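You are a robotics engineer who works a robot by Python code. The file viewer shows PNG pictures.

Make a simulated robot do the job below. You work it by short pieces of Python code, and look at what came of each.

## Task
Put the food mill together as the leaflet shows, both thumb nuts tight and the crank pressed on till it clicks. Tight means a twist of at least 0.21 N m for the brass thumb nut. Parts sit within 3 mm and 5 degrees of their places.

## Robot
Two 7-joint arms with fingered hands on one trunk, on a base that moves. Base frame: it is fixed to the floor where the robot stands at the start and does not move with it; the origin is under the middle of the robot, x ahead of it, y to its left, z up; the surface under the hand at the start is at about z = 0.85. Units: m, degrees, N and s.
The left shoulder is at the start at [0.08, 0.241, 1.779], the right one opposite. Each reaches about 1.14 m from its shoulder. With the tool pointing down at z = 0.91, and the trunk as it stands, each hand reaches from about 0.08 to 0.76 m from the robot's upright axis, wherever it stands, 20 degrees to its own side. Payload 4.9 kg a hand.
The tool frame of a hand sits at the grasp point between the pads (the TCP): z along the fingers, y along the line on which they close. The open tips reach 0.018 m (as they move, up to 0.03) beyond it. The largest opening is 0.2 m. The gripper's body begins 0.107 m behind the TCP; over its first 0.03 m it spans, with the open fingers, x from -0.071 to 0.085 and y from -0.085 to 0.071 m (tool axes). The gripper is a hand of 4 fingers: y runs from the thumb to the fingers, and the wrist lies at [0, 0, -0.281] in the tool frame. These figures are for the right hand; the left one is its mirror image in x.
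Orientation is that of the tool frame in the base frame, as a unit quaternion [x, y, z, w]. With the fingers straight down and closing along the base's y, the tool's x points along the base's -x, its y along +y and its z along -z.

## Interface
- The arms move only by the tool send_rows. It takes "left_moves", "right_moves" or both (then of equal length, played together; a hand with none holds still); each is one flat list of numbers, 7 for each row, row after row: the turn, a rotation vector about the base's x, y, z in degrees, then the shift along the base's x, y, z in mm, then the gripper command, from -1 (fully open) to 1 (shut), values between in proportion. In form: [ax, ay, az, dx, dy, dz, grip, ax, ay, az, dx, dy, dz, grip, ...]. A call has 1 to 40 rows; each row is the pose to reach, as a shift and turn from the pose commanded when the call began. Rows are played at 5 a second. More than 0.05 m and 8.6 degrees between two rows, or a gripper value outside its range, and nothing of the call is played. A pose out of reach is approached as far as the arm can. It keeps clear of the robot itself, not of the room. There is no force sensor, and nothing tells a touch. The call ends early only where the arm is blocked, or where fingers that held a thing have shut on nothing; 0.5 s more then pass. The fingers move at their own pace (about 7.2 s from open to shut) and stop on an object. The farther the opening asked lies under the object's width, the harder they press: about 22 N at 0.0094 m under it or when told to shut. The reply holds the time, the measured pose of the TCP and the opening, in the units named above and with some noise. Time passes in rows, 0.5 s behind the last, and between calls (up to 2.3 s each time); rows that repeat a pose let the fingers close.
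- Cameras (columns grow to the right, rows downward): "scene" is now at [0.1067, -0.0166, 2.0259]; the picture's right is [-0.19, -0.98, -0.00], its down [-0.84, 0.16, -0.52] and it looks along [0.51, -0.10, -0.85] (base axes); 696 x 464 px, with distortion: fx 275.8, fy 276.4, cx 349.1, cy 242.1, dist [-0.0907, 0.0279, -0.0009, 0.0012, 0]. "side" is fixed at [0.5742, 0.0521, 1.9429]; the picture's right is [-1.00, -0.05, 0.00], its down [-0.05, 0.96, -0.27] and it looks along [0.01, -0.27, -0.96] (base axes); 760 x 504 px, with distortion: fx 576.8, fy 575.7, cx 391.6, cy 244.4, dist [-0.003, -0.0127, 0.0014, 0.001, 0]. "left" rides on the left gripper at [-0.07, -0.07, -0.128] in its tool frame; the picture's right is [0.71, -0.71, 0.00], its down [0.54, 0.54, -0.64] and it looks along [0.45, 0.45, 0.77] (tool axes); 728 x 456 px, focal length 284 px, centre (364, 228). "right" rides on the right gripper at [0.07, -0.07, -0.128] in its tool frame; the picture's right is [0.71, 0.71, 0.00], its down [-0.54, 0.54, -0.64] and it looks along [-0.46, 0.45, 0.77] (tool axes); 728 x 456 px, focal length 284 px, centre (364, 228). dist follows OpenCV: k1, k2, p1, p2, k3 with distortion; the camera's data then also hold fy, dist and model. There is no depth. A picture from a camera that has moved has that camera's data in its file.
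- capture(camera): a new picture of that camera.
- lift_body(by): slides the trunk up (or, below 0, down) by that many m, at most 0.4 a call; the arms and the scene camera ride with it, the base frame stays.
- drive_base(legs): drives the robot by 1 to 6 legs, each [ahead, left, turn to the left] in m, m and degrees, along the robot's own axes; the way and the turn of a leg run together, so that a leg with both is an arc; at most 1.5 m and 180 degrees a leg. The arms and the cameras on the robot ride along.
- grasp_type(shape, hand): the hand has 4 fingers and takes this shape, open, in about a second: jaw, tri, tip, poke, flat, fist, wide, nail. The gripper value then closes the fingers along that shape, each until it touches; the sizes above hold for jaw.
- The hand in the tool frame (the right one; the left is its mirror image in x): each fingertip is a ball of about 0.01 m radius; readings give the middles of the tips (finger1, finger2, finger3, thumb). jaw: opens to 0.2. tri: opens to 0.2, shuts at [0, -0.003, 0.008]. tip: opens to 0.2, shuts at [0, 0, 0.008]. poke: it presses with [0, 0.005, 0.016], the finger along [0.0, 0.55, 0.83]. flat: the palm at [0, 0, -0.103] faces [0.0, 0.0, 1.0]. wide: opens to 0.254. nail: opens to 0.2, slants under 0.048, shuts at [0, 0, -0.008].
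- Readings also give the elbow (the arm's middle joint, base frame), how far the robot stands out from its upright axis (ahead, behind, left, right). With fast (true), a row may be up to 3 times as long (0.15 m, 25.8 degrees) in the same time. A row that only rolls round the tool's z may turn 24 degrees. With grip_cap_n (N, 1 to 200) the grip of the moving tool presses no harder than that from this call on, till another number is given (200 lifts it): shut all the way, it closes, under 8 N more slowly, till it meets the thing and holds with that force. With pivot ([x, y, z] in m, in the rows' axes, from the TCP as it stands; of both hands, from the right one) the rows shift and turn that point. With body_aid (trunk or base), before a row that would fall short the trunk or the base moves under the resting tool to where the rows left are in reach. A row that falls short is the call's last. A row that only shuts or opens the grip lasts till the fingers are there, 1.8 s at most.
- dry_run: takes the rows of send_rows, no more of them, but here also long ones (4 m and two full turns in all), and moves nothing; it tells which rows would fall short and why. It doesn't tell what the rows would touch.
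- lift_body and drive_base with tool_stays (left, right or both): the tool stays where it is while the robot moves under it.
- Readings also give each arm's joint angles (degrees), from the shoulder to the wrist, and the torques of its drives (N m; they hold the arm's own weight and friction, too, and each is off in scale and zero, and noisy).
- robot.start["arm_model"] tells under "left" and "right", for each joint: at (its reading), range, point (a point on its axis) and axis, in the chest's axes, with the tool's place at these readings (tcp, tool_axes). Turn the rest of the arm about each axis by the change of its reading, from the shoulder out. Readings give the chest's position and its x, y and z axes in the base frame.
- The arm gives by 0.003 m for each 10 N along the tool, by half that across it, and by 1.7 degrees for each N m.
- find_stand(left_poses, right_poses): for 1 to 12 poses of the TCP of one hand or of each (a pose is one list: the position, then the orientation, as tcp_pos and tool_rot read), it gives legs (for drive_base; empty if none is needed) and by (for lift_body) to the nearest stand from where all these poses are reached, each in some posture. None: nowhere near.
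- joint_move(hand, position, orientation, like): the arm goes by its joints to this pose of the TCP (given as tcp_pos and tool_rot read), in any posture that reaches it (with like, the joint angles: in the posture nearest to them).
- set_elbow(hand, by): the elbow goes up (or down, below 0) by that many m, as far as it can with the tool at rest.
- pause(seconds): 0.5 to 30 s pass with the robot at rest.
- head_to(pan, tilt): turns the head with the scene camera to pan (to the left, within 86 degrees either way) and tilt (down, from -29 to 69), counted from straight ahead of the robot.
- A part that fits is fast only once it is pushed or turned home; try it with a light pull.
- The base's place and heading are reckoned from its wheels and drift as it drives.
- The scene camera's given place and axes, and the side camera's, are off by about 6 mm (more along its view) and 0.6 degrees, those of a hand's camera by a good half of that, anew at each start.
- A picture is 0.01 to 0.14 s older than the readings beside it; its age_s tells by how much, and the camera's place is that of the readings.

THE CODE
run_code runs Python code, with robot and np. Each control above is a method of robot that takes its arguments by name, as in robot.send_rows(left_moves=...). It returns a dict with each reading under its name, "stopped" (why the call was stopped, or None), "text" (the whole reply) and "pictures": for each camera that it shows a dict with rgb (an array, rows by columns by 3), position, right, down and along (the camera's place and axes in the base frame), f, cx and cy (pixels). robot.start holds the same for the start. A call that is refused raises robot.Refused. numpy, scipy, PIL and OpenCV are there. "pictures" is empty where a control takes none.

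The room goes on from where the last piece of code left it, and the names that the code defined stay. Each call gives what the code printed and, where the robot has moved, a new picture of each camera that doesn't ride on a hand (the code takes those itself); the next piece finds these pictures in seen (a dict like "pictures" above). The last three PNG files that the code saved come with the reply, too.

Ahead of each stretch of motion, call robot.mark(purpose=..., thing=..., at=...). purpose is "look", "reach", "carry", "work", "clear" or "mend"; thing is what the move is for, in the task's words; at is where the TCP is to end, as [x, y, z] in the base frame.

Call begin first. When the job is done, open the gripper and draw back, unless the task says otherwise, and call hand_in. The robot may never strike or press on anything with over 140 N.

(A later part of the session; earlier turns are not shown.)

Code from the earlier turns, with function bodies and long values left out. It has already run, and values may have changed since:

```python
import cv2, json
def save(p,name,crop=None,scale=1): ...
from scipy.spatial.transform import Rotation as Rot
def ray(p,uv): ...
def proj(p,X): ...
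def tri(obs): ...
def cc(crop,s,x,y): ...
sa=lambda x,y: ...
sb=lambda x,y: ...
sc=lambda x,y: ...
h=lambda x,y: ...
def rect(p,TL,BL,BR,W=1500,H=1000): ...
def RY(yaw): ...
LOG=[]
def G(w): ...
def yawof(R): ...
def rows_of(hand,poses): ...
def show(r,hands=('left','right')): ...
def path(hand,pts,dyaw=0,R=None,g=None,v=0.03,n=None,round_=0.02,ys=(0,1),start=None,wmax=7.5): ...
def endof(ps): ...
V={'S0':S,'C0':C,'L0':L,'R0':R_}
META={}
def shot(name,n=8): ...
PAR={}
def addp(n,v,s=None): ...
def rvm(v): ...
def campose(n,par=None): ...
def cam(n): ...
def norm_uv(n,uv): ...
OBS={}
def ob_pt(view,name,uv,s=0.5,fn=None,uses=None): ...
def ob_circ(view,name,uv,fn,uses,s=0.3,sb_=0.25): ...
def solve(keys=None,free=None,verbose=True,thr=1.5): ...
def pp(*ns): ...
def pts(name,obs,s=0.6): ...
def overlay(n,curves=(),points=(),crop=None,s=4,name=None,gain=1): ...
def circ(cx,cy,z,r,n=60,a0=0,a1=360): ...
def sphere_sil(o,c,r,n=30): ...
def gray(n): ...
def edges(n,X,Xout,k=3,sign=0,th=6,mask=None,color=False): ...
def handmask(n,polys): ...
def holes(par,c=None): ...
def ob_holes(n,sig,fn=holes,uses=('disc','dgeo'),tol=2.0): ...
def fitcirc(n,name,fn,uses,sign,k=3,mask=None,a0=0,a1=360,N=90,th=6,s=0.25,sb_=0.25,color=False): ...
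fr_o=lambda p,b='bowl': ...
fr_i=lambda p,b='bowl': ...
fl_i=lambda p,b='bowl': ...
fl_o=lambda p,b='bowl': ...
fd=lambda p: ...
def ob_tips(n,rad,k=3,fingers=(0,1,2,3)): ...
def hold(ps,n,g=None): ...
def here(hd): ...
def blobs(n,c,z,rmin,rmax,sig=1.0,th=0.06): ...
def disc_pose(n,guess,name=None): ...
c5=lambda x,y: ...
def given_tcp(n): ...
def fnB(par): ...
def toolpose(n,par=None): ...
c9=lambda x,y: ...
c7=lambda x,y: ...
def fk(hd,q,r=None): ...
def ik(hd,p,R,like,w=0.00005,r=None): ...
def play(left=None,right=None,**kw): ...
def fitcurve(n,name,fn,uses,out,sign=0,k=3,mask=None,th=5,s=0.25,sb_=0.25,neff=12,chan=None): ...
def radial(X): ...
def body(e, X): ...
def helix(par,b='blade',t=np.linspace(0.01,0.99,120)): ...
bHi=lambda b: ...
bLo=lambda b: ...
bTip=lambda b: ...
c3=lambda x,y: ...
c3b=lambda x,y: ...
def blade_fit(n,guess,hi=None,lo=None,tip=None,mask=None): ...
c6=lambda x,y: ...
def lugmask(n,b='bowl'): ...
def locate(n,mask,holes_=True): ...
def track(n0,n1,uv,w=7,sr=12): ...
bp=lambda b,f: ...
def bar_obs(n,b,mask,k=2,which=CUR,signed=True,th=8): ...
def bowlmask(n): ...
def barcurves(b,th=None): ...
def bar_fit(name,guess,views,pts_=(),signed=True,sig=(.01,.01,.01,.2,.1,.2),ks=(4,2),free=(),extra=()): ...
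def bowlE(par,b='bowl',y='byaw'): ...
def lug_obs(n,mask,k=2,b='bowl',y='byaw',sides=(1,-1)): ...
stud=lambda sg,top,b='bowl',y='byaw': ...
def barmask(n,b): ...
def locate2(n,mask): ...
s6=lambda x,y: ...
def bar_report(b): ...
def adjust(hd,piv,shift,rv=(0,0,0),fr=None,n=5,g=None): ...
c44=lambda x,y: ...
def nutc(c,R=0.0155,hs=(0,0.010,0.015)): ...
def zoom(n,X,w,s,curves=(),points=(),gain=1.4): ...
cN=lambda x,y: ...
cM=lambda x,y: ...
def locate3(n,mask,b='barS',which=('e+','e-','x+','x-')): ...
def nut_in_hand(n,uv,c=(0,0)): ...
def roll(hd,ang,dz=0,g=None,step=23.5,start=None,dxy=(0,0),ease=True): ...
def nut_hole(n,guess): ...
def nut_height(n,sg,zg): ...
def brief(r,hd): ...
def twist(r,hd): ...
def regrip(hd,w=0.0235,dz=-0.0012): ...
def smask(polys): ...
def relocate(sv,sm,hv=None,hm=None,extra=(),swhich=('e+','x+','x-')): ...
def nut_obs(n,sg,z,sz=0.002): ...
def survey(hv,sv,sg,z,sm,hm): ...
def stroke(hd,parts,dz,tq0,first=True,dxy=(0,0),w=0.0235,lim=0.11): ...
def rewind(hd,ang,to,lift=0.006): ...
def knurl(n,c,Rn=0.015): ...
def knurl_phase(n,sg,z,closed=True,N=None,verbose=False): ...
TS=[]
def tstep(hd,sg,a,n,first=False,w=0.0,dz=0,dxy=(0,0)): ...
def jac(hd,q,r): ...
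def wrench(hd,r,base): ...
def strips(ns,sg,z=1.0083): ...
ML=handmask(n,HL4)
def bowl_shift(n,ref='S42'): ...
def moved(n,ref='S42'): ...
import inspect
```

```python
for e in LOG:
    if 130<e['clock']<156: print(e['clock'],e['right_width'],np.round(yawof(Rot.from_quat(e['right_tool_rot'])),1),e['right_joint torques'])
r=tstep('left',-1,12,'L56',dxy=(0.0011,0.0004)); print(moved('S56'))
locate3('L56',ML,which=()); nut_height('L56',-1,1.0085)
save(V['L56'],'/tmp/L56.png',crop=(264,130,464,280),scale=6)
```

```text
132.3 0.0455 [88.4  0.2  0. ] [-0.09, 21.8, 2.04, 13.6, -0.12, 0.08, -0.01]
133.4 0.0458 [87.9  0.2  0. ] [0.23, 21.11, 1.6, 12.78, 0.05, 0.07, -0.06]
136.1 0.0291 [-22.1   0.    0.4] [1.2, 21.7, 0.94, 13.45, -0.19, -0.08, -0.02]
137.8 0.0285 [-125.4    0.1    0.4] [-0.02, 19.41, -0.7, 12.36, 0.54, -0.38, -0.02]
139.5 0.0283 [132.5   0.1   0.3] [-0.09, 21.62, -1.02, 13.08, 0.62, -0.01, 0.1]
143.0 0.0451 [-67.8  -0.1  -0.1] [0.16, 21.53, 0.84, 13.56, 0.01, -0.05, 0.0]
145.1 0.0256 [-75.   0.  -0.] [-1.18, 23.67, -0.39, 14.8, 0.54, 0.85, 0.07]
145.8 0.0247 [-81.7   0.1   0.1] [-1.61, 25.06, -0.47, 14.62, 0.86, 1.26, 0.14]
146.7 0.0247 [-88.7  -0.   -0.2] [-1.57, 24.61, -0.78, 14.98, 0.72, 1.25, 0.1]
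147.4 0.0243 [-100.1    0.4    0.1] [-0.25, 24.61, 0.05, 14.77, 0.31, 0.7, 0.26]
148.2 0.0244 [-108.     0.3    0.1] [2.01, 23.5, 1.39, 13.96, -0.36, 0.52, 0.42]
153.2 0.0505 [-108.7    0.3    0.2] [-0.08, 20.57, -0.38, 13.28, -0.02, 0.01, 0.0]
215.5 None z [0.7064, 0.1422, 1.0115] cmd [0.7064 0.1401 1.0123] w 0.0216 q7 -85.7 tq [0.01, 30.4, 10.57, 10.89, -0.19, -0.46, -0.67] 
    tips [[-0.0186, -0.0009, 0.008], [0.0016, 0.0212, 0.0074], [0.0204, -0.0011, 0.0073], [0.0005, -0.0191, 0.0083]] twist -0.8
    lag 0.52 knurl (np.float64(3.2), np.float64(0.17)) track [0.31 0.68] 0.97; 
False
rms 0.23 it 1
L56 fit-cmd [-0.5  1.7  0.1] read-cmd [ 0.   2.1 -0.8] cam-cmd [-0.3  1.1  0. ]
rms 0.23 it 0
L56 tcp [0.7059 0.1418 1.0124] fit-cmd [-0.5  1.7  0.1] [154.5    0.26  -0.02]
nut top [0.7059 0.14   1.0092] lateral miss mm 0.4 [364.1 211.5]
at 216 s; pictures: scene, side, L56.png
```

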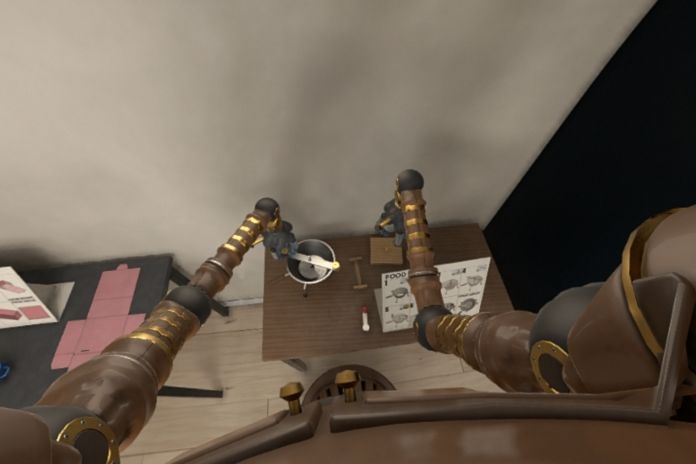

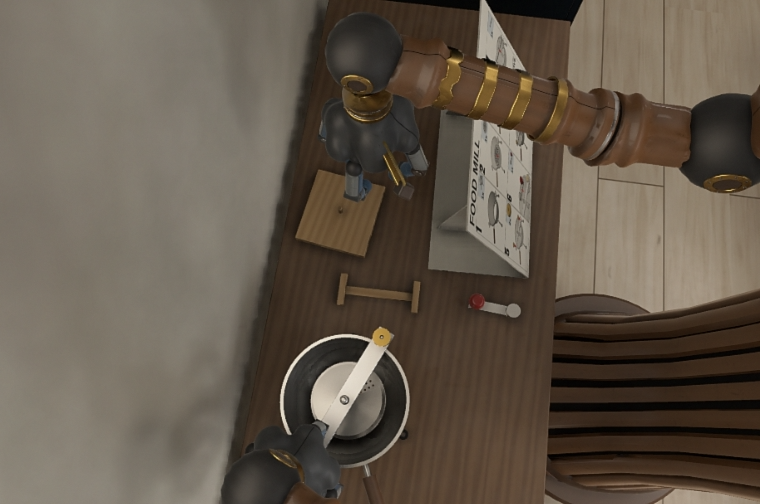

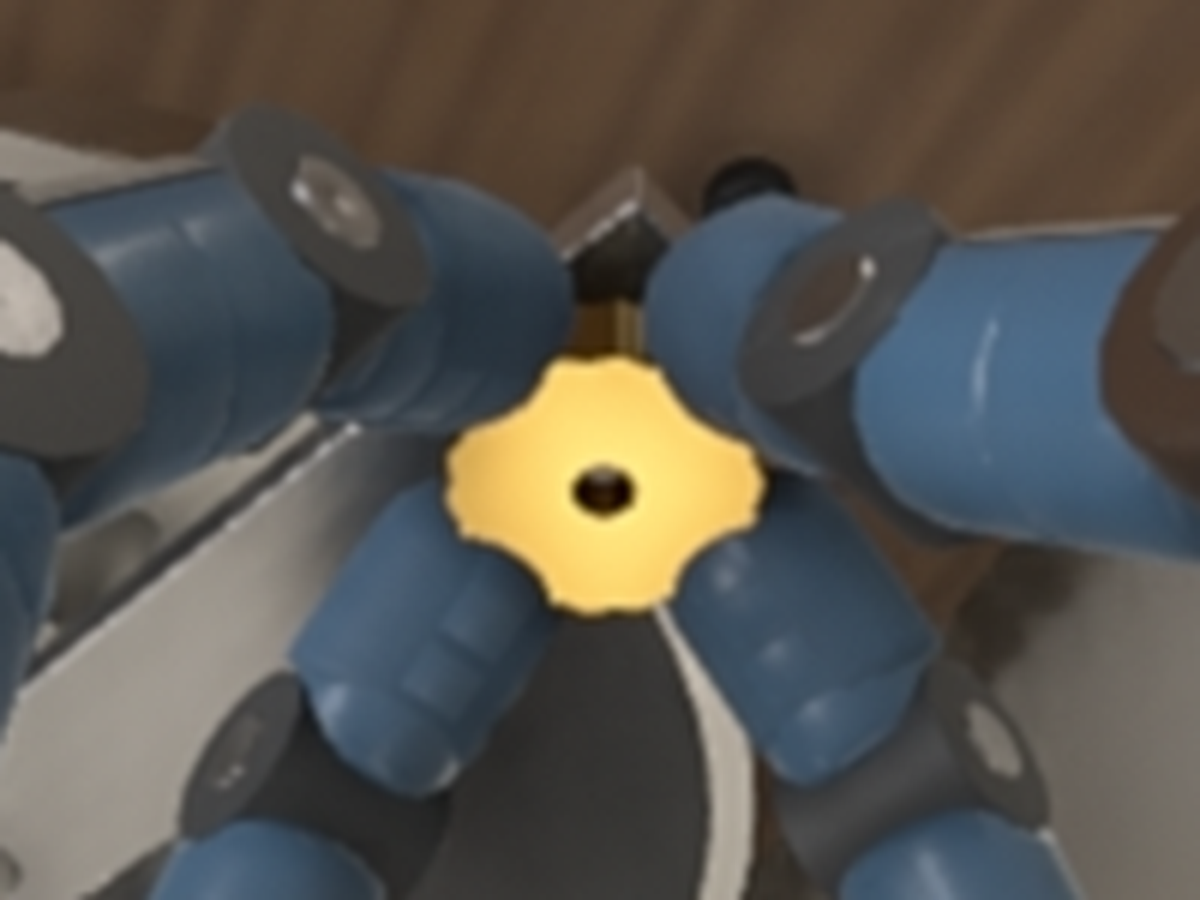

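```python
r=tstep('left',-1,14,'L57',dxy=(0.0005,0.0003)); print(moved('S57'))
locate3('L57',ML,which=()); nut_height('L57',-1,1.0085)
save(V['L57'],'/tmp/L57.png',crop=(264,130,464,280),scale=6)
```

```text
216.6 None z [0.7075, 0.1425, 1.0131] cmd [0.7069 0.1404 1.0123] w 0.021 q7 -98.6 tq [-1.75, 27.97, 8.21, 9.16, 0.56, -0.66, -0.74] 
    tips [[-0.0198, 0.001, 0.0077], [0.0016, 0.0211, 0.007], [0.0215, -0.002, 0.0073], [-0.0002, -0.0184, 0.0081]] twist -3.3
    lag 0.67 knurl (np.float64(-3.7), np.float64(0.11)) track [0.9  0.54] 0.98; 
True
rms 0.91 it 3
  high ('L57', 'rimi') 1.5
L57 fit-cmd [-0.3  0.9  0.6] read-cmd [0.6 2.1 0.8] cam-cmd [-0.6 -0.4  0.8]
rms 0.91 it 0
  high ('L57', 'rimi') 1.5
L57 tcp [0.7066 0.1413 1.0129] fit-cmd [-0.3  0.9  0.6] [140.66  -0.06  -0.24]
nut top [0.7063 0.14   1.0106] lateral miss mm 0.9 [364.6 212. ]
at 217 s; pictures: scene, side, L57.png
```

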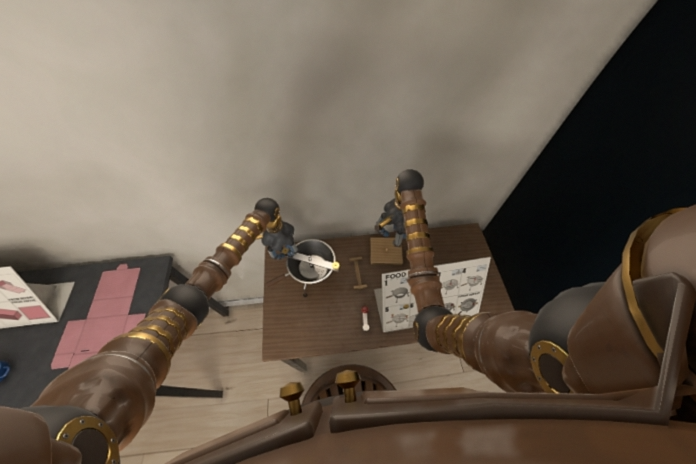

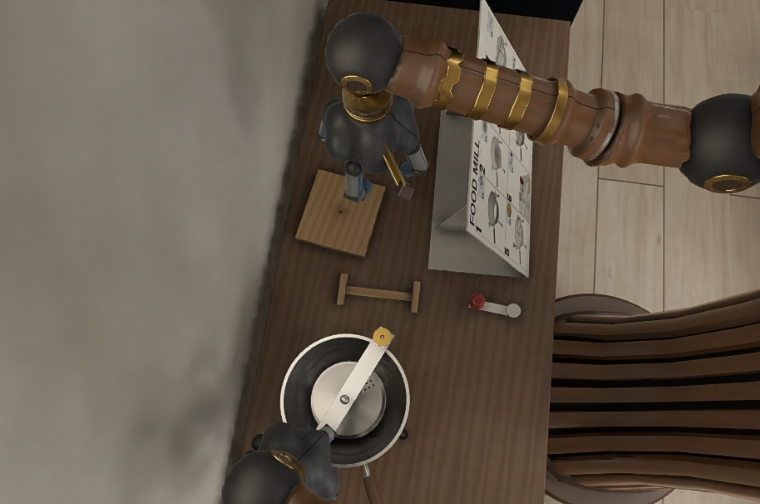

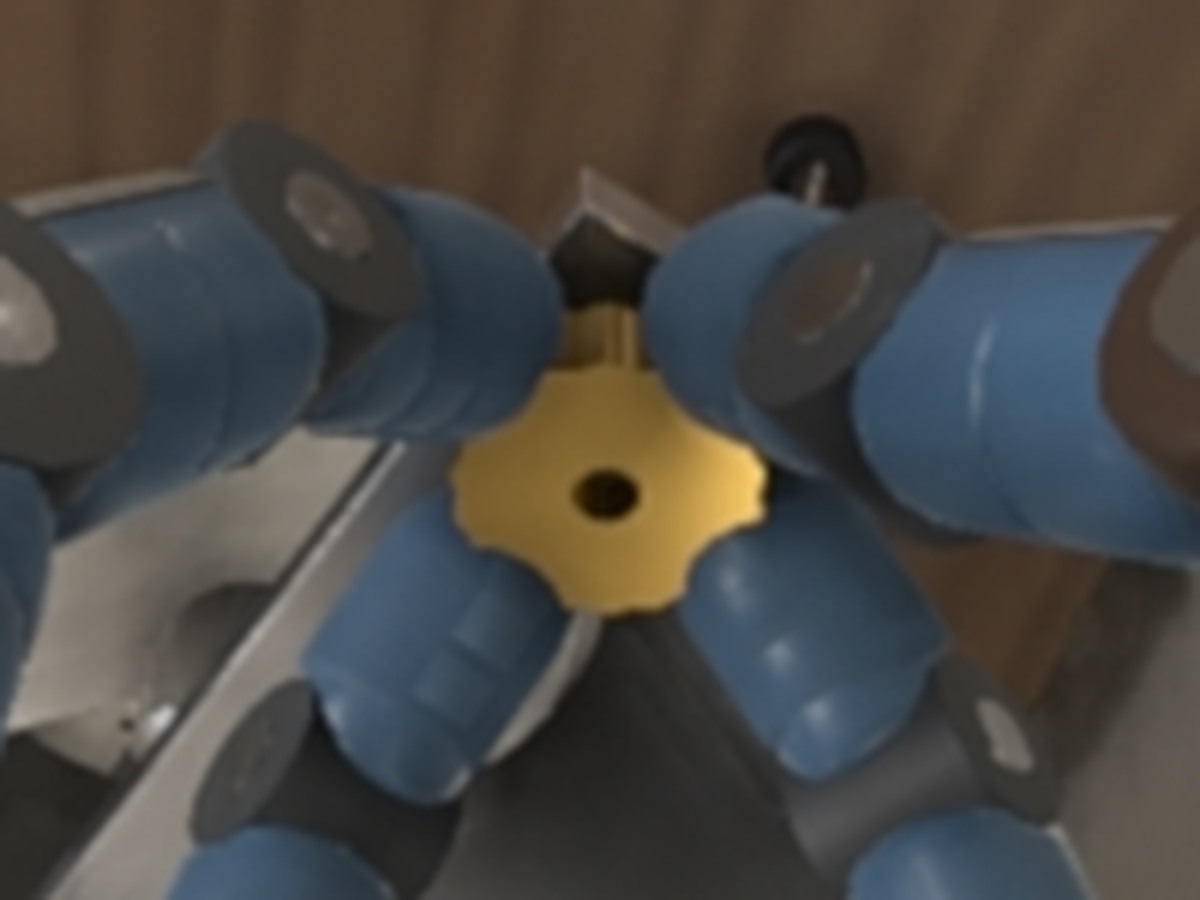

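```python
for n in TS:
    m=META[n]; hd=m['hand']; r=m['r']
    yc=yawof(m['cR'])[0]
    p=V[n]
    print(n, r['clock'],'cmd',round(yc,2),'read lag',round((yawof(Rot.from_quat(r[hd+'_tool_rot']))[0]-yc+180)%360-180,2),'cam lag',round((yawof(Rot.from_matrix(toolpose(n)[1]))[0]-yc+180)%360-180,2),'tq',r[hd+'_joint torques'][6],'twist',twist(r,hd))
print(np.mean([e['left_joint torques'][6] for e in LOG[:68] if 'left_joint torques' in e]),np.std([e['left_joint torques'][6] for e in LOG[:68]]))
print(np.mean([e['right_joint torques'][6] for e in LOG if e['clock']>150]),np.std([e['right_joint torques'][6] for e in LOG if e['clock']>150]))
print(list(V.keys()))
print({k:v for k,v in PAR.items() if not k.startswith('v')})
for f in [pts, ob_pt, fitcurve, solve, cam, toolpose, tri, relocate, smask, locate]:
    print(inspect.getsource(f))
```

```text
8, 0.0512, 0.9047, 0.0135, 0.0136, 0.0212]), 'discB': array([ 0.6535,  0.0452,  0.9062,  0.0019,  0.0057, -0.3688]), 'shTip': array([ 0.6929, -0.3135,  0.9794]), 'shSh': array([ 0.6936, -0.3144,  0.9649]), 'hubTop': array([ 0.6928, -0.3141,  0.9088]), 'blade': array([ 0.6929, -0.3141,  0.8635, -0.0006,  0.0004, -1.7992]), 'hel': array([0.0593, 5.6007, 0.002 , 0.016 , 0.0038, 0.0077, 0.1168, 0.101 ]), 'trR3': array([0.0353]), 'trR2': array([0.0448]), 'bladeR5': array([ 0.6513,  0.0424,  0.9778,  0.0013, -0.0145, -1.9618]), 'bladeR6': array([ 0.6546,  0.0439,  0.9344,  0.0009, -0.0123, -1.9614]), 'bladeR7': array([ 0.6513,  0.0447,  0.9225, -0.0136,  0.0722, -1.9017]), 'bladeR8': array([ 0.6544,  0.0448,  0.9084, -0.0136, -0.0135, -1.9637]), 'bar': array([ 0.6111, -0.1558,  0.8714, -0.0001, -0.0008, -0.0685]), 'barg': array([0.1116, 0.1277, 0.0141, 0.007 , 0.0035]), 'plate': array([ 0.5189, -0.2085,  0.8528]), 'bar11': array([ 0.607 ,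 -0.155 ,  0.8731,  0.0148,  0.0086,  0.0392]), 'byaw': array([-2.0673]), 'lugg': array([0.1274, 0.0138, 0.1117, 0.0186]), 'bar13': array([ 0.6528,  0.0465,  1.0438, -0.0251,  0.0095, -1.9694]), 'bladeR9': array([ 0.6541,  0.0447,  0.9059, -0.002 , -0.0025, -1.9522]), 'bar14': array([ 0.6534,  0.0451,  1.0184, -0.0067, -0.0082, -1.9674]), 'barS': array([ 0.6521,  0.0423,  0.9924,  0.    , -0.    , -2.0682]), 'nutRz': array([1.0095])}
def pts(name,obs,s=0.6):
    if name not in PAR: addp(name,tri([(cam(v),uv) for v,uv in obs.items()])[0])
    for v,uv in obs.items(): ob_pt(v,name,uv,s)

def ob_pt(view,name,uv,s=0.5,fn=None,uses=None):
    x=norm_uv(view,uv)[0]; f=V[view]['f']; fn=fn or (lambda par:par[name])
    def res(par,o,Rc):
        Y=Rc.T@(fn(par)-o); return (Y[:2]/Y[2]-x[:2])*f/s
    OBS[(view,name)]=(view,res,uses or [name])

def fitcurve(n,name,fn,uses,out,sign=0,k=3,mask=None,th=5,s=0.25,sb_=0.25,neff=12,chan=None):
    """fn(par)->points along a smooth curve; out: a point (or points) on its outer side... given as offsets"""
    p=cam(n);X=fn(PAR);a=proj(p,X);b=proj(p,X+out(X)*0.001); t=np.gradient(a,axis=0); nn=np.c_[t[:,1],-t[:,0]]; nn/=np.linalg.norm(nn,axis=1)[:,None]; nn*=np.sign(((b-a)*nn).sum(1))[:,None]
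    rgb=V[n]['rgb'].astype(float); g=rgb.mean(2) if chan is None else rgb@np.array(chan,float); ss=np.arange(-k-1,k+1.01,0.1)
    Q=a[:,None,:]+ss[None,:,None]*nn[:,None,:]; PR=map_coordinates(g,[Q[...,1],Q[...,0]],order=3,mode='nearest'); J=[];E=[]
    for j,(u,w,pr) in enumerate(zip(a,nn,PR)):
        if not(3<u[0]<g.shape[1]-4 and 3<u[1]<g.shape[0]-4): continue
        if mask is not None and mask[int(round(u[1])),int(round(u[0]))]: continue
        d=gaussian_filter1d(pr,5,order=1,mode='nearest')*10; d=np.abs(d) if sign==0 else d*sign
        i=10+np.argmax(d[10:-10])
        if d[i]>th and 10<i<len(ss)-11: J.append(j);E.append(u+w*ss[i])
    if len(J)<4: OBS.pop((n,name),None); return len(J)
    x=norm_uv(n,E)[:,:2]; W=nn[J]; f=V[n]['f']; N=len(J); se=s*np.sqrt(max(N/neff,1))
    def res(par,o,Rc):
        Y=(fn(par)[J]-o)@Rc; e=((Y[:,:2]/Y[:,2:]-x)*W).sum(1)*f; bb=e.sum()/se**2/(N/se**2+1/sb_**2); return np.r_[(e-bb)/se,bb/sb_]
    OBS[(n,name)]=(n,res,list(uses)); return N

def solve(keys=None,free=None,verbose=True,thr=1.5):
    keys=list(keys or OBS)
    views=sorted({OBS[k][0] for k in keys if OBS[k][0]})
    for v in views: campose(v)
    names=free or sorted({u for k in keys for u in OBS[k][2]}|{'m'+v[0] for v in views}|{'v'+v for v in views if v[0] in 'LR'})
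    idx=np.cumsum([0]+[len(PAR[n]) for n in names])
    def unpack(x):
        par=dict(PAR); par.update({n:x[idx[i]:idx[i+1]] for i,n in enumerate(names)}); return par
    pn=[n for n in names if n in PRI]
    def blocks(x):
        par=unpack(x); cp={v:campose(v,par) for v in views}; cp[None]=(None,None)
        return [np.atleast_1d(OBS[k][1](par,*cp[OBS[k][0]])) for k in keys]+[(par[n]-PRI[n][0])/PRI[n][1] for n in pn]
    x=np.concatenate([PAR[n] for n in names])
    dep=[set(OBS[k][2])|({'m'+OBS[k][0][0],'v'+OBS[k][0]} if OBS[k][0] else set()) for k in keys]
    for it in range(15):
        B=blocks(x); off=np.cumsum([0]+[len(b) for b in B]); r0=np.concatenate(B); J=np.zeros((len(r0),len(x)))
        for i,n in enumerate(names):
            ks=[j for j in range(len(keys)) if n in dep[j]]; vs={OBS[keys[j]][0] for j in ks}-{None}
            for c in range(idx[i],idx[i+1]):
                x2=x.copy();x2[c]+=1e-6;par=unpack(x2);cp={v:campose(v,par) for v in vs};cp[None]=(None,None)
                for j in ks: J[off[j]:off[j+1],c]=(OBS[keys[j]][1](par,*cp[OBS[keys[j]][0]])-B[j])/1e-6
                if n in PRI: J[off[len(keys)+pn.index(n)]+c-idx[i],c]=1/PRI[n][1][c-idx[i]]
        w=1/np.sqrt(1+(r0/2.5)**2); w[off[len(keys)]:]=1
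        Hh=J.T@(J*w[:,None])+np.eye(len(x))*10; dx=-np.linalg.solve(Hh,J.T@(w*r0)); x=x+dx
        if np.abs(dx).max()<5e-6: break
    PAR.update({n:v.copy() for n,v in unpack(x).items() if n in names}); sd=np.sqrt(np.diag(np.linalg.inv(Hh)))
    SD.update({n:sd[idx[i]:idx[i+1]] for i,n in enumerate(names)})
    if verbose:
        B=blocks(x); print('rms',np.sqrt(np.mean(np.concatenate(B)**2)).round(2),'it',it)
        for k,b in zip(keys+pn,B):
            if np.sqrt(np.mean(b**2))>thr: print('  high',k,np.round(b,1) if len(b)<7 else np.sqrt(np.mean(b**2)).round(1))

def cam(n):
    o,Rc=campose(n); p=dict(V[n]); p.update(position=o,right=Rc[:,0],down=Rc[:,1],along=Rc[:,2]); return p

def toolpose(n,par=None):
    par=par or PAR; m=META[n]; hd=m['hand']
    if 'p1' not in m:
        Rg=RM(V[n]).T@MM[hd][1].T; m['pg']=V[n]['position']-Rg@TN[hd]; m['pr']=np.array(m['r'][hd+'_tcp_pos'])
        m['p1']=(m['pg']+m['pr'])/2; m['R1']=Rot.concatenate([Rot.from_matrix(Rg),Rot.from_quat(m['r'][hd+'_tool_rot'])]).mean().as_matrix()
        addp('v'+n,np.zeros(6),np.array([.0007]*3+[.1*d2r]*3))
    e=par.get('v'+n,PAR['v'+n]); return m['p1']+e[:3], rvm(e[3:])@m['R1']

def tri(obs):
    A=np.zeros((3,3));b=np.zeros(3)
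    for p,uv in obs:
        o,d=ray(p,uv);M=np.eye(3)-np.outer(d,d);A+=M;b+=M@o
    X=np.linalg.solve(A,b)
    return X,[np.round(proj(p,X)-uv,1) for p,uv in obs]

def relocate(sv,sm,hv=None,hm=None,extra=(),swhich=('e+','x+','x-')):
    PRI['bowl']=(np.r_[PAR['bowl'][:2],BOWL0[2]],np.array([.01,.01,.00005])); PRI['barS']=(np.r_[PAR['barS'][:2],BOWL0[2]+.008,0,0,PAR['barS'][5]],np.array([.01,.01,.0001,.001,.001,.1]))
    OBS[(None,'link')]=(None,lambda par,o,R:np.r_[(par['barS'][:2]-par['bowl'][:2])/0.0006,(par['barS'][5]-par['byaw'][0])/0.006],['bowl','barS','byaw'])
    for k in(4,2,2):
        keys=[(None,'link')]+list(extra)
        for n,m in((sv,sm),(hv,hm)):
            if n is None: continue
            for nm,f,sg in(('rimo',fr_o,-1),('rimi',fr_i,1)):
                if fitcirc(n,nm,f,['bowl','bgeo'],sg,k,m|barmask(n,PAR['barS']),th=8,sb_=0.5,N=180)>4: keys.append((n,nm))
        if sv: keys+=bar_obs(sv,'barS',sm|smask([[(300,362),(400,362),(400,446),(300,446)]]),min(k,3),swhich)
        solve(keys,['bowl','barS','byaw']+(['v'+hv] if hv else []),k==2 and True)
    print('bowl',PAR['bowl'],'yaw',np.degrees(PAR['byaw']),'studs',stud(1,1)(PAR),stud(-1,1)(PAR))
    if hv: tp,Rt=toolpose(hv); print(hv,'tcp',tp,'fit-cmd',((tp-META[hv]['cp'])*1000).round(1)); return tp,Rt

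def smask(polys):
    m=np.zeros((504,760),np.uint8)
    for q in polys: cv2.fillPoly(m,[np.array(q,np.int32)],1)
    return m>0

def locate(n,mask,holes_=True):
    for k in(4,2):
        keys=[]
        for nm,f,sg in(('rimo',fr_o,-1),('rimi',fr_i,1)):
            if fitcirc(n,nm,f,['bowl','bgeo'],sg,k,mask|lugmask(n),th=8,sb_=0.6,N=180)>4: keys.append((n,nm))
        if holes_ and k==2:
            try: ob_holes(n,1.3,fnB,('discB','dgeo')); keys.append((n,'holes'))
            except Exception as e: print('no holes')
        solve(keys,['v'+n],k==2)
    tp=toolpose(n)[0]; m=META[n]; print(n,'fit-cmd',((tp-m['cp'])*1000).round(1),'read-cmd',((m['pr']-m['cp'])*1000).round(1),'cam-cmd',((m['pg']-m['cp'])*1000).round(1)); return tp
at 217 s; pictures: none, as the robot has not moved
```

```python
for n in TS:
    m=META[n]; hd=m['hand']; r=m['r']
    yc=yawof(m['cR'])[0]
    print(n, r['clock'],'cmd',round(yc,2),'read lag',round((yawof(Rot.from_quat(r[hd+'_tool_rot']))[0]-yc+180)%360-180,2),'cam lag',round((yawof(Rot.from_matrix(toolpose(n)[1]))[0]-yc+180)%360-180,2),'tq',r[hd+'_joint torques'][6],'twist',twist(r,hd))
print(np.mean([e['left_joint torques'][6] for e in LOG[:68] if 'left_joint torques' in e]),np.std([e['left_joint torques'][6] for e in LOG[:68]]))
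print(np.mean([e['right_joint torques'][6] for e in LOG if e['clock']>150]),np.std([e['right_joint torques'][6] for e in LOG if e['clock']>150]))
print(list(V.keys()))
print({k:PAR[k] for k in ['hub','plate','bowl','bgeo','mL','mS','mC'] if k in PAR})
```

```text
R33 145.1 cmd -75.0 read lag -0.05 cam lag -0.02 tq 0.07 twist -0.2
R34 145.8 cmd -82.0 read lag 0.28 cam lag 0.37 tq 0.14 twist 0.4
R35 146.7 cmd -89.0 read lag 0.3 cam lag 0.24 tq 0.1 twist -3.0
R36 147.4 cmd -100.5 read lag 0.36 cam lag 0.38 tq 0.26 twist -3.0
R37 148.2 cmd -108.5 read lag 0.52 cam lag 0.57 tq 0.42 twist -4.3
L52 210.8 cmd -148.0 read lag 0.05 cam lag 0.01 tq -0.36 twist 1.1
L53 212.8 cmd -178.0 read lag 0.41 cam lag 0.28 tq -0.54 twist -0.6
L54 213.6 cmd 174.0 read lag 0.38 cam lag 0.35 tq -0.74 twist -0.5
L55 214.5 cmd 166.0 read lag 0.45 cam lag 0.39 tq -0.62 twist 0.6
L56 215.5 cmd 154.0 read lag 0.57 cam lag 0.5 tq -0.67 twist -0.8
L57 216.6 cmd 140.0 read lag 0.74 cam lag 0.66 tq -0.74 twist -3.3
-0.40514705882352936 0.06910121832285175
-0.03681818181818183 0.016620459362529292
['S0', 'C0', 'L0', 'R0', 'R1', 'L1', 'S1', 'C1', 'L2', 'S2', 'L3', 'L4', 'L5', 'S5', 'L6', 'S7', 'C7', 'R2', 'R3', 'R4', 'R5', 'S8', 'R6', 'R7', 'R8', 'R9', 'R10', 'S10', 'R11', 'S11', 'R12', 'R13', 'S13', 'R14', 'S14', 'R15', 'S15', 'R16', 'R17', 'R18', 'S18', 'C18', 'R19', 'R20', 'R21', 'S21', 'R22', 'R23', 'R24', 'S24', 'R25', 'S25', 'R26', 'R27', 'S27', 'R28', 'R29', 'S29', 'L29', 'C29', 'R30', 'S30', 'R31', 'S31', 'R32', 'S32', 'R33', 'S33', 'R34', 'S34', 'R35', 'S35', 'R36', 'S36', 'R37', 'S37', 'S38', 'L39', 'L40', 'L41', 'L42', 'S42', 'L43', 'L44', 'S44', 'S45', 'L45', 'L46', 'S46', 'S47', 'L47', 'L48', 'L49', 'L50', 'S50', 'L51', 'S51', 'L52', 'S52', 'L53', 'S53', 'L54', 'S54', 'L55', 'S55', 'L56', 'S56',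 'L57', 'S57']
{'hub': array([ 0.3585, -0.1318,  0.8696]), 'plate': array([ 0.5189, -0.2085,  0.8528]), 'bowl': array([0.6522, 0.0416, 0.9844]), 'bgeo': array([0.1029, 0.0977, 0.0546, 0.0648, 0.0799]), 'mL': array([ 0.0006,  0.0016,  0.0047, -0.0025, -0.0024,  0.0037]), 'mS': array([-0.0032,  0.0048,  0.0093,  0.0013,  0.0013,  0.0035]), 'mC': array([-0.0013,  0.0057,  0.0049, -0.0137,  0.0057,  0.0149])}
at 217 s; pictures: none, as the robot has not moved
```

```python
Xc=np.array([0.395,-0.139,0.865])
ims=[];names=[]
for n in V:
    try:
        p=cam(n); u=proj(p,Xc); d=(Xc-p['position'])@p['along']
        H,W=V[n]['rgb'].shape[:2]
        if d>0 and 20<u[0]<W-20 and 20<u[1]<H-20 and (n[0] in 'LR') and np.linalg.norm(Xc-p['position'])<0.36: print(n,u.round(),round(np.linalg.norm(Xc-p['position']),3)); names.append(n)
    except Exception as e: print(n,e)
tiles=[]
for n in names[:12]:
    z=zoom(n,Xc,80,3); z=z.copy(); cv2.putText(z,n,(5,20),0,0.7,(0,255,0),2); tiles.append(z)
while len(tiles)%4: tiles.append(np.zeros_like(tiles[0]))
save(np.vstack([np.hstack(tiles[i:i+4]) for i in range(0,len(tiles),4)]),'/tmp/crank.png')
```

```text
L2 [129. 165.] 0.297
L3 [ 55. 232.] 0.259
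L4 [109. 178.] 0.286
R10 [619. 154.] 0.322
R12 [644. 167.] 0.3
R18 [477. 299.] 0.345
R19 [494. 347.] 0.316
R20 [483. 314.] 0.33
R36 [107.  66.] 0.354
L39 [472.  82.] 0.2
L40 [498. 118.] 0.149
L41 [475.  95.] 0.181
at 217 s; pictures: crank.png
```

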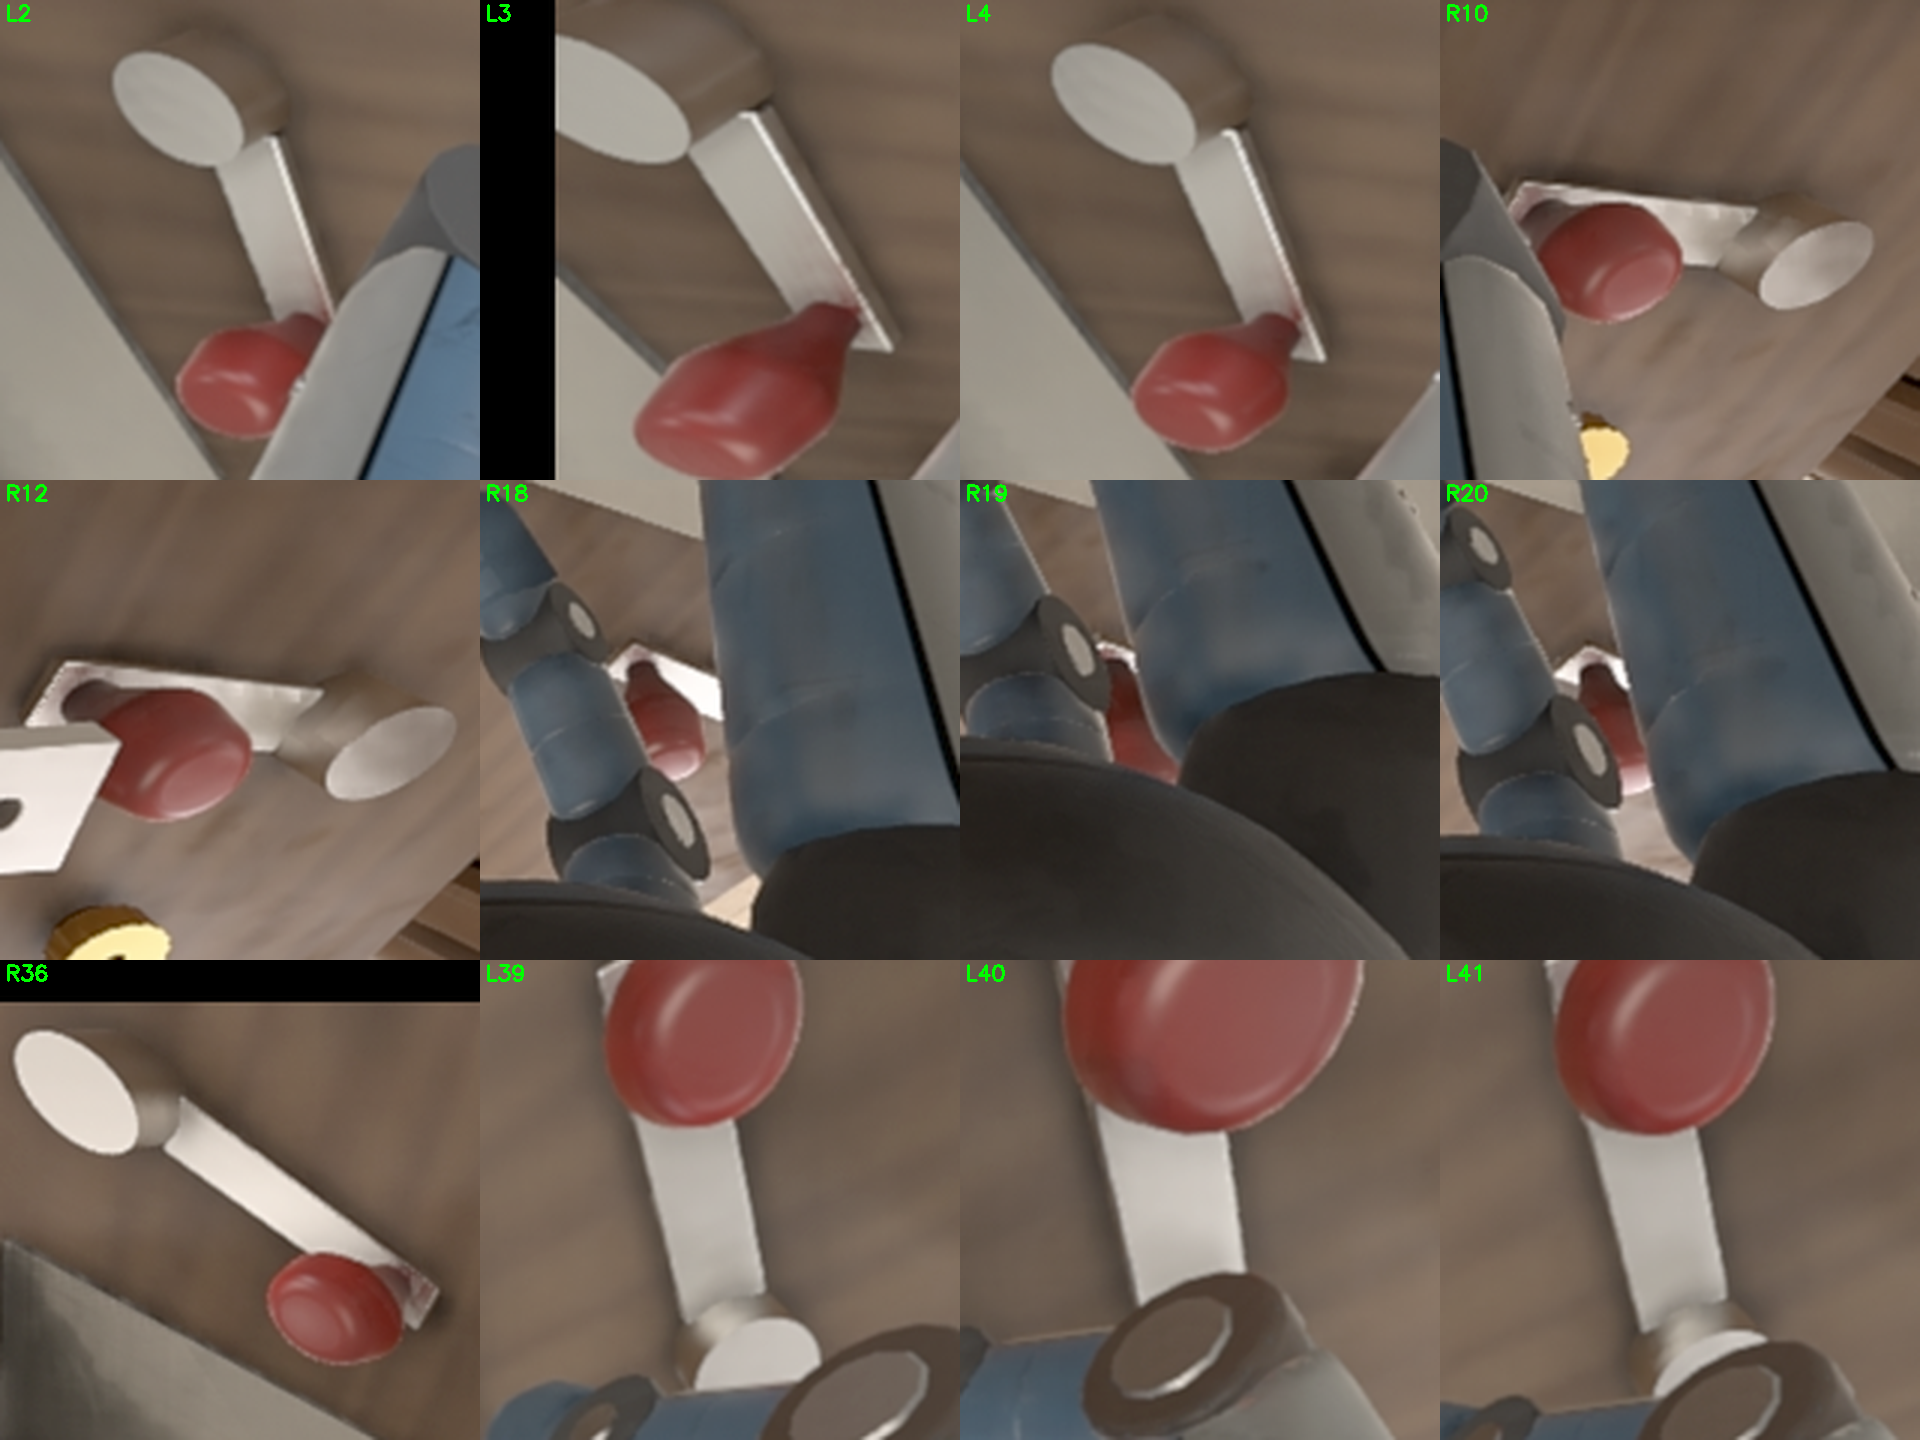

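```python
def tile_uv(n,x,y,col,row):
    u=proj(cam(n),Xc).round(); return np.array([(x-480*col+0.5)/3-0.5+u[0]-80,(y-480*row+0.5)/3-0.5+u[1]-80])
# arm's +y top edge end corner
obs={'L3':tile_uv('L3',890,348,1,0),'L4':tile_uv('L4',1323,358,2,0),'R10':tile_uv('R10',1524,184,3,0),'R12':tile_uv('R12',68,664,0,1),'R36':tile_uv('R36',433,1290,0,2)}
print('corner',tri([(cam(v),uv) for v,uv in obs.items()]))
obs={'L2':tile_uv('L2',274,138,0,0),'L3':tile_uv('L3',750,114,1,0),'L4':tile_uv('L4',1234,131,2,0),'R10':tile_uv('R10',1757,208,3,0),'R12':tile_uv('R12',323,689,0,1),'R36':tile_uv('R36',180,1098,0,2)}
print('root',tri([(cam(v),uv) for v,uv in obs.items()]))
obs={'R10':tile_uv('R10',1637,283,3,0),'R12':tile_uv('R12',199,783,0,1),'R36':tile_uv('R36',312,1323,0,2),'L39':tile_uv('L39',737,1035,1,2),'L41':tile_uv('L41',1703,1028,3,2)}
print('knob top',tri([(cam(v),uv) for v,uv in obs.items()]))
```

```text
corner (array([ 0.439 , -0.1458,  0.8499]), [array([-8.4, -4.8]), array([-7.8, -3.8]), array([-8.2,  7.4]), array([-10.5,   5.7]), array([-1.2,  3.6])])
root (array([ 0.3703, -0.1336,  0.8493]), [array([-8.2, -3.9]), array([-7.7, -5.9]), array([-8.3, -4. ]), array([-11.6,   7.3]), array([-13.8,   5.9]), array([0.4, 6. ])])
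knob top (array([ 0.4286, -0.1443,  0.8954]), [array([0.9, 0.5]), array([ 1.6, -2.1]), array([-3. , -0.8]), array([-2.6, -2. ]), array([-3.4, -2.5])])
at 217 s; pictures: none, as the robot has not moved
```

```python
def crk(par,name,P):
    e=par[name]; return e[:3]+np.atleast_2d(P)@(rvm([e[3],e[4],0])@rvm([0,0,e[5]])).T
addp('crank',[0.3585,-0.1318,0.8696,0,0,np.radians(-10)],np.array([.01,.01,.003,.004,.004,.3]))
addp('cg',[0.013,0.020,0.008,0.0155,0.079,0.071,0.026],np.array([.002,.002,.002,.002,.005,.005,.005]))  # hub r, hub h, arm half w, arm top depth, arm length, knob x, knob top
aa=np.radians(np.arange(0,360,6.))
def f_top(name): return lambda par: crk(par,name,np.c_[np.cos(aa),np.sin(aa),0*aa]*par['cg'][0])
def f_bot(name): return lambda par: crk(par,name,np.c_[np.cos(aa)*par['cg'][0],np.sin(aa)*par['cg'][0],0*aa-par['cg'][1]])
def f_edge(name,sg,x0=0.012,x1=0.079): return lambda par: crk(par,name,np.c_[np.linspace(x0,x1,24),np.ones(24)*sg*par['cg'][2],-np.ones(24)*par['cg'][3]])
def f_corner(name,sg): return lambda par: crk(par,name,[par['cg'][4],sg*par['cg'][2],-par['cg'][3]])[0]
def f_root(name,sg): return lambda par: crk(par,name,[np.sqrt(par['cg'][0]**2-par['cg'][2]**2),sg*par['cg'][2],-par['cg'][3]])[0]
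def f_knob(name): return lambda par: crk(par,name,[par['cg'][5],0,par['cg'][6]])[0]
def crcurves(name): return [f_top(name)(PAR),f_bot(name)(PAR),f_edge(name,1)(PAR),f_edge(name,-1)(PAR)]
CK=[]
def ob(v,nm,uv,fn,name='crank',s=0.7): ob_pt(v,nm,uv,s,fn,[name,'cg']); CK.append((v,nm))
for v,sg,t in (('L3',1,(890,348,1,0)),('L4',1,(1323,358,2,0)),('R10',-1,(1524,184,3,0)),('R12',-1,(68,664,0,1)),('R36',1,(433,1290,0,2)),('R36',-1,(413,1328,0,2))): ob(v,'ccor%d'%sg,tile_uv(v,*t),f_corner('crank',sg))
for v,sg,t in (('L2',1,(274,138,0,0)),('L3',1,(750,114,1,0)),('L4',1,(1234,131,2,0)),('R10',-1,(1757,208,3,0)),('R12',-1,(323,689,0,1)),('R36',1,(180,1098,0,2)),('R36',-1,(165,1148,0,2)),('R10',1,(1720,264,3,0)),('R12',1,(278,749,0,1)),('L39',1,(686,1323,1,2)),('L39',-1,(764,1293,1,2)),('L41',1,(1645,1330,3,2)),('L41',-1,(1726,1300,3,2))): ob(v,'croot%d'%sg,tile_uv(v,*t),f_root('crank',sg))
for v,uv in obs.items(): ob(v,'cknob',uv,f_knob('crank'),s=1.5)
vs=['L2','L3','L4','R10','R12','R36','L39','L41']
solve(CK,['crank','cg']); print(PAR['crank'],PAR['cg'])
for k in (3,2):
    K2=[]
    for v in ('L2','L4','R10','R12','R36','S57'):
        print(v,fitcurve(v,'ctop',f_top('crank'),['crank','cg'],lambda X:(X-X.mean(0))/0.013,-1,k,th=8),end='; '); K2.append((v,'ctop'))
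    keys=CK+K2+[k_ for k_ in OBS if k_[0] in vs and k_[1] in('plate','hub')]
    solve(keys,['crank','cg']); print(PAR['crank'],np.degrees(PAR['crank'][3:]),PAR['cg'])
tiles=[]
for n in vs:
    z=zoom(n,Xc,80,3,crcurves('crank'),[f_knob('crank')(PAR)]).copy(); cv2.putText(z,n,(5,20),0,0.7,(0,255,0),2); tiles.append(z)
save(np.vstack([np.hstack(tiles[i:i+4]) for i in range(0,len(tiles),4)]),'/tmp/crank.png')
save(zoom('S57',Xc,45,10,crcurves('crank'),[f_knob('crank')(PAR)]),'/tmp/crankS.png')
```

```text
rms 1.49 it 5
  high ('R12', 'ccor-1') [-0.9 -2.9]
  high ('R36', 'ccor1') [ 0.1 -2.2]
  high ('R36', 'croot1') [-3.3 -3.6]
  high ('R36', 'croot-1') [-3.7 -3.5]
  high ('R12', 'croot1') [-1.7 -1.7]
  high ('L41', 'croot1') [-0.3 -2.5]
  high ('L41', 'croot-1') [-0.4 -4.1]
  high ('R36', 'cknob') [-2.3 -0.7]
  high ('L41', 'cknob') [-2.5 -0.9]
[ 0.3599 -0.1315  0.8699  0.0016  0.001  -0.1783] [0.013  0.02   0.0083 0.0154 0.0805 0.0696 0.026 ]
L2 55; L4 57; R10 60; R12 60; R36 60; S57 59; rms 1.53 it 6
  high ('R12', 'ccor-1') [-1.  -2.7]
  high ('R36', 'croot1') [-3.9 -4.1]
  high ('R36', 'croot-1') [-4.1 -4.3]
  high ('R12', 'croot1') [-1.2 -2.2]
  high ('L41', 'croot-1') [-0.8 -3.4]
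  high ('R36', 'cknob') [-2.3 -0.7]
  high ('L41', 'cknob') [-2.5 -0.9]
  high ('R12', 'ctop') 1.9
  high ('R36', 'ctop') 2.8
[ 0.3593 -0.1315  0.87    0.0013 -0.0036 -0.1782] [  0.0749  -0.2052 -10.2106] [0.013  0.02   0.0082 0.0158 0.081  0.0703 0.0256]
L2 57; L4 57; R10 60; R12 60; R36 43; S57 59; rms 1.26 it 4
  high ('R12', 'ccor-1') [-1.  -2.7]
  high ('R36', 'croot1') [-3.9 -4.3]
  high ('R36', 'croot-1') [-4.2 -4.6]
  high ('R12', 'croot1') [-1.2 -2. ]
  high ('L41', 'croot-1') [-1.1 -3.1]
  high ('R36', 'cknob') [-2.3 -0.7]
  high ('L41', 'cknob') [-2.4 -0.9]
  high ('R12', 'ctop') 1.6
  high ('R36', 'ctop') 2.5
[ 0.3592 -0.1313  0.8701  0.0017 -0.0038 -0.1801] [  0.0992  -0.2182 -10.3213] [0.0131 0.02   0.0082 0.0159 0.0812 0.0704 0.0254]
at 217 s; pictures: crank.png, crankS.png
```

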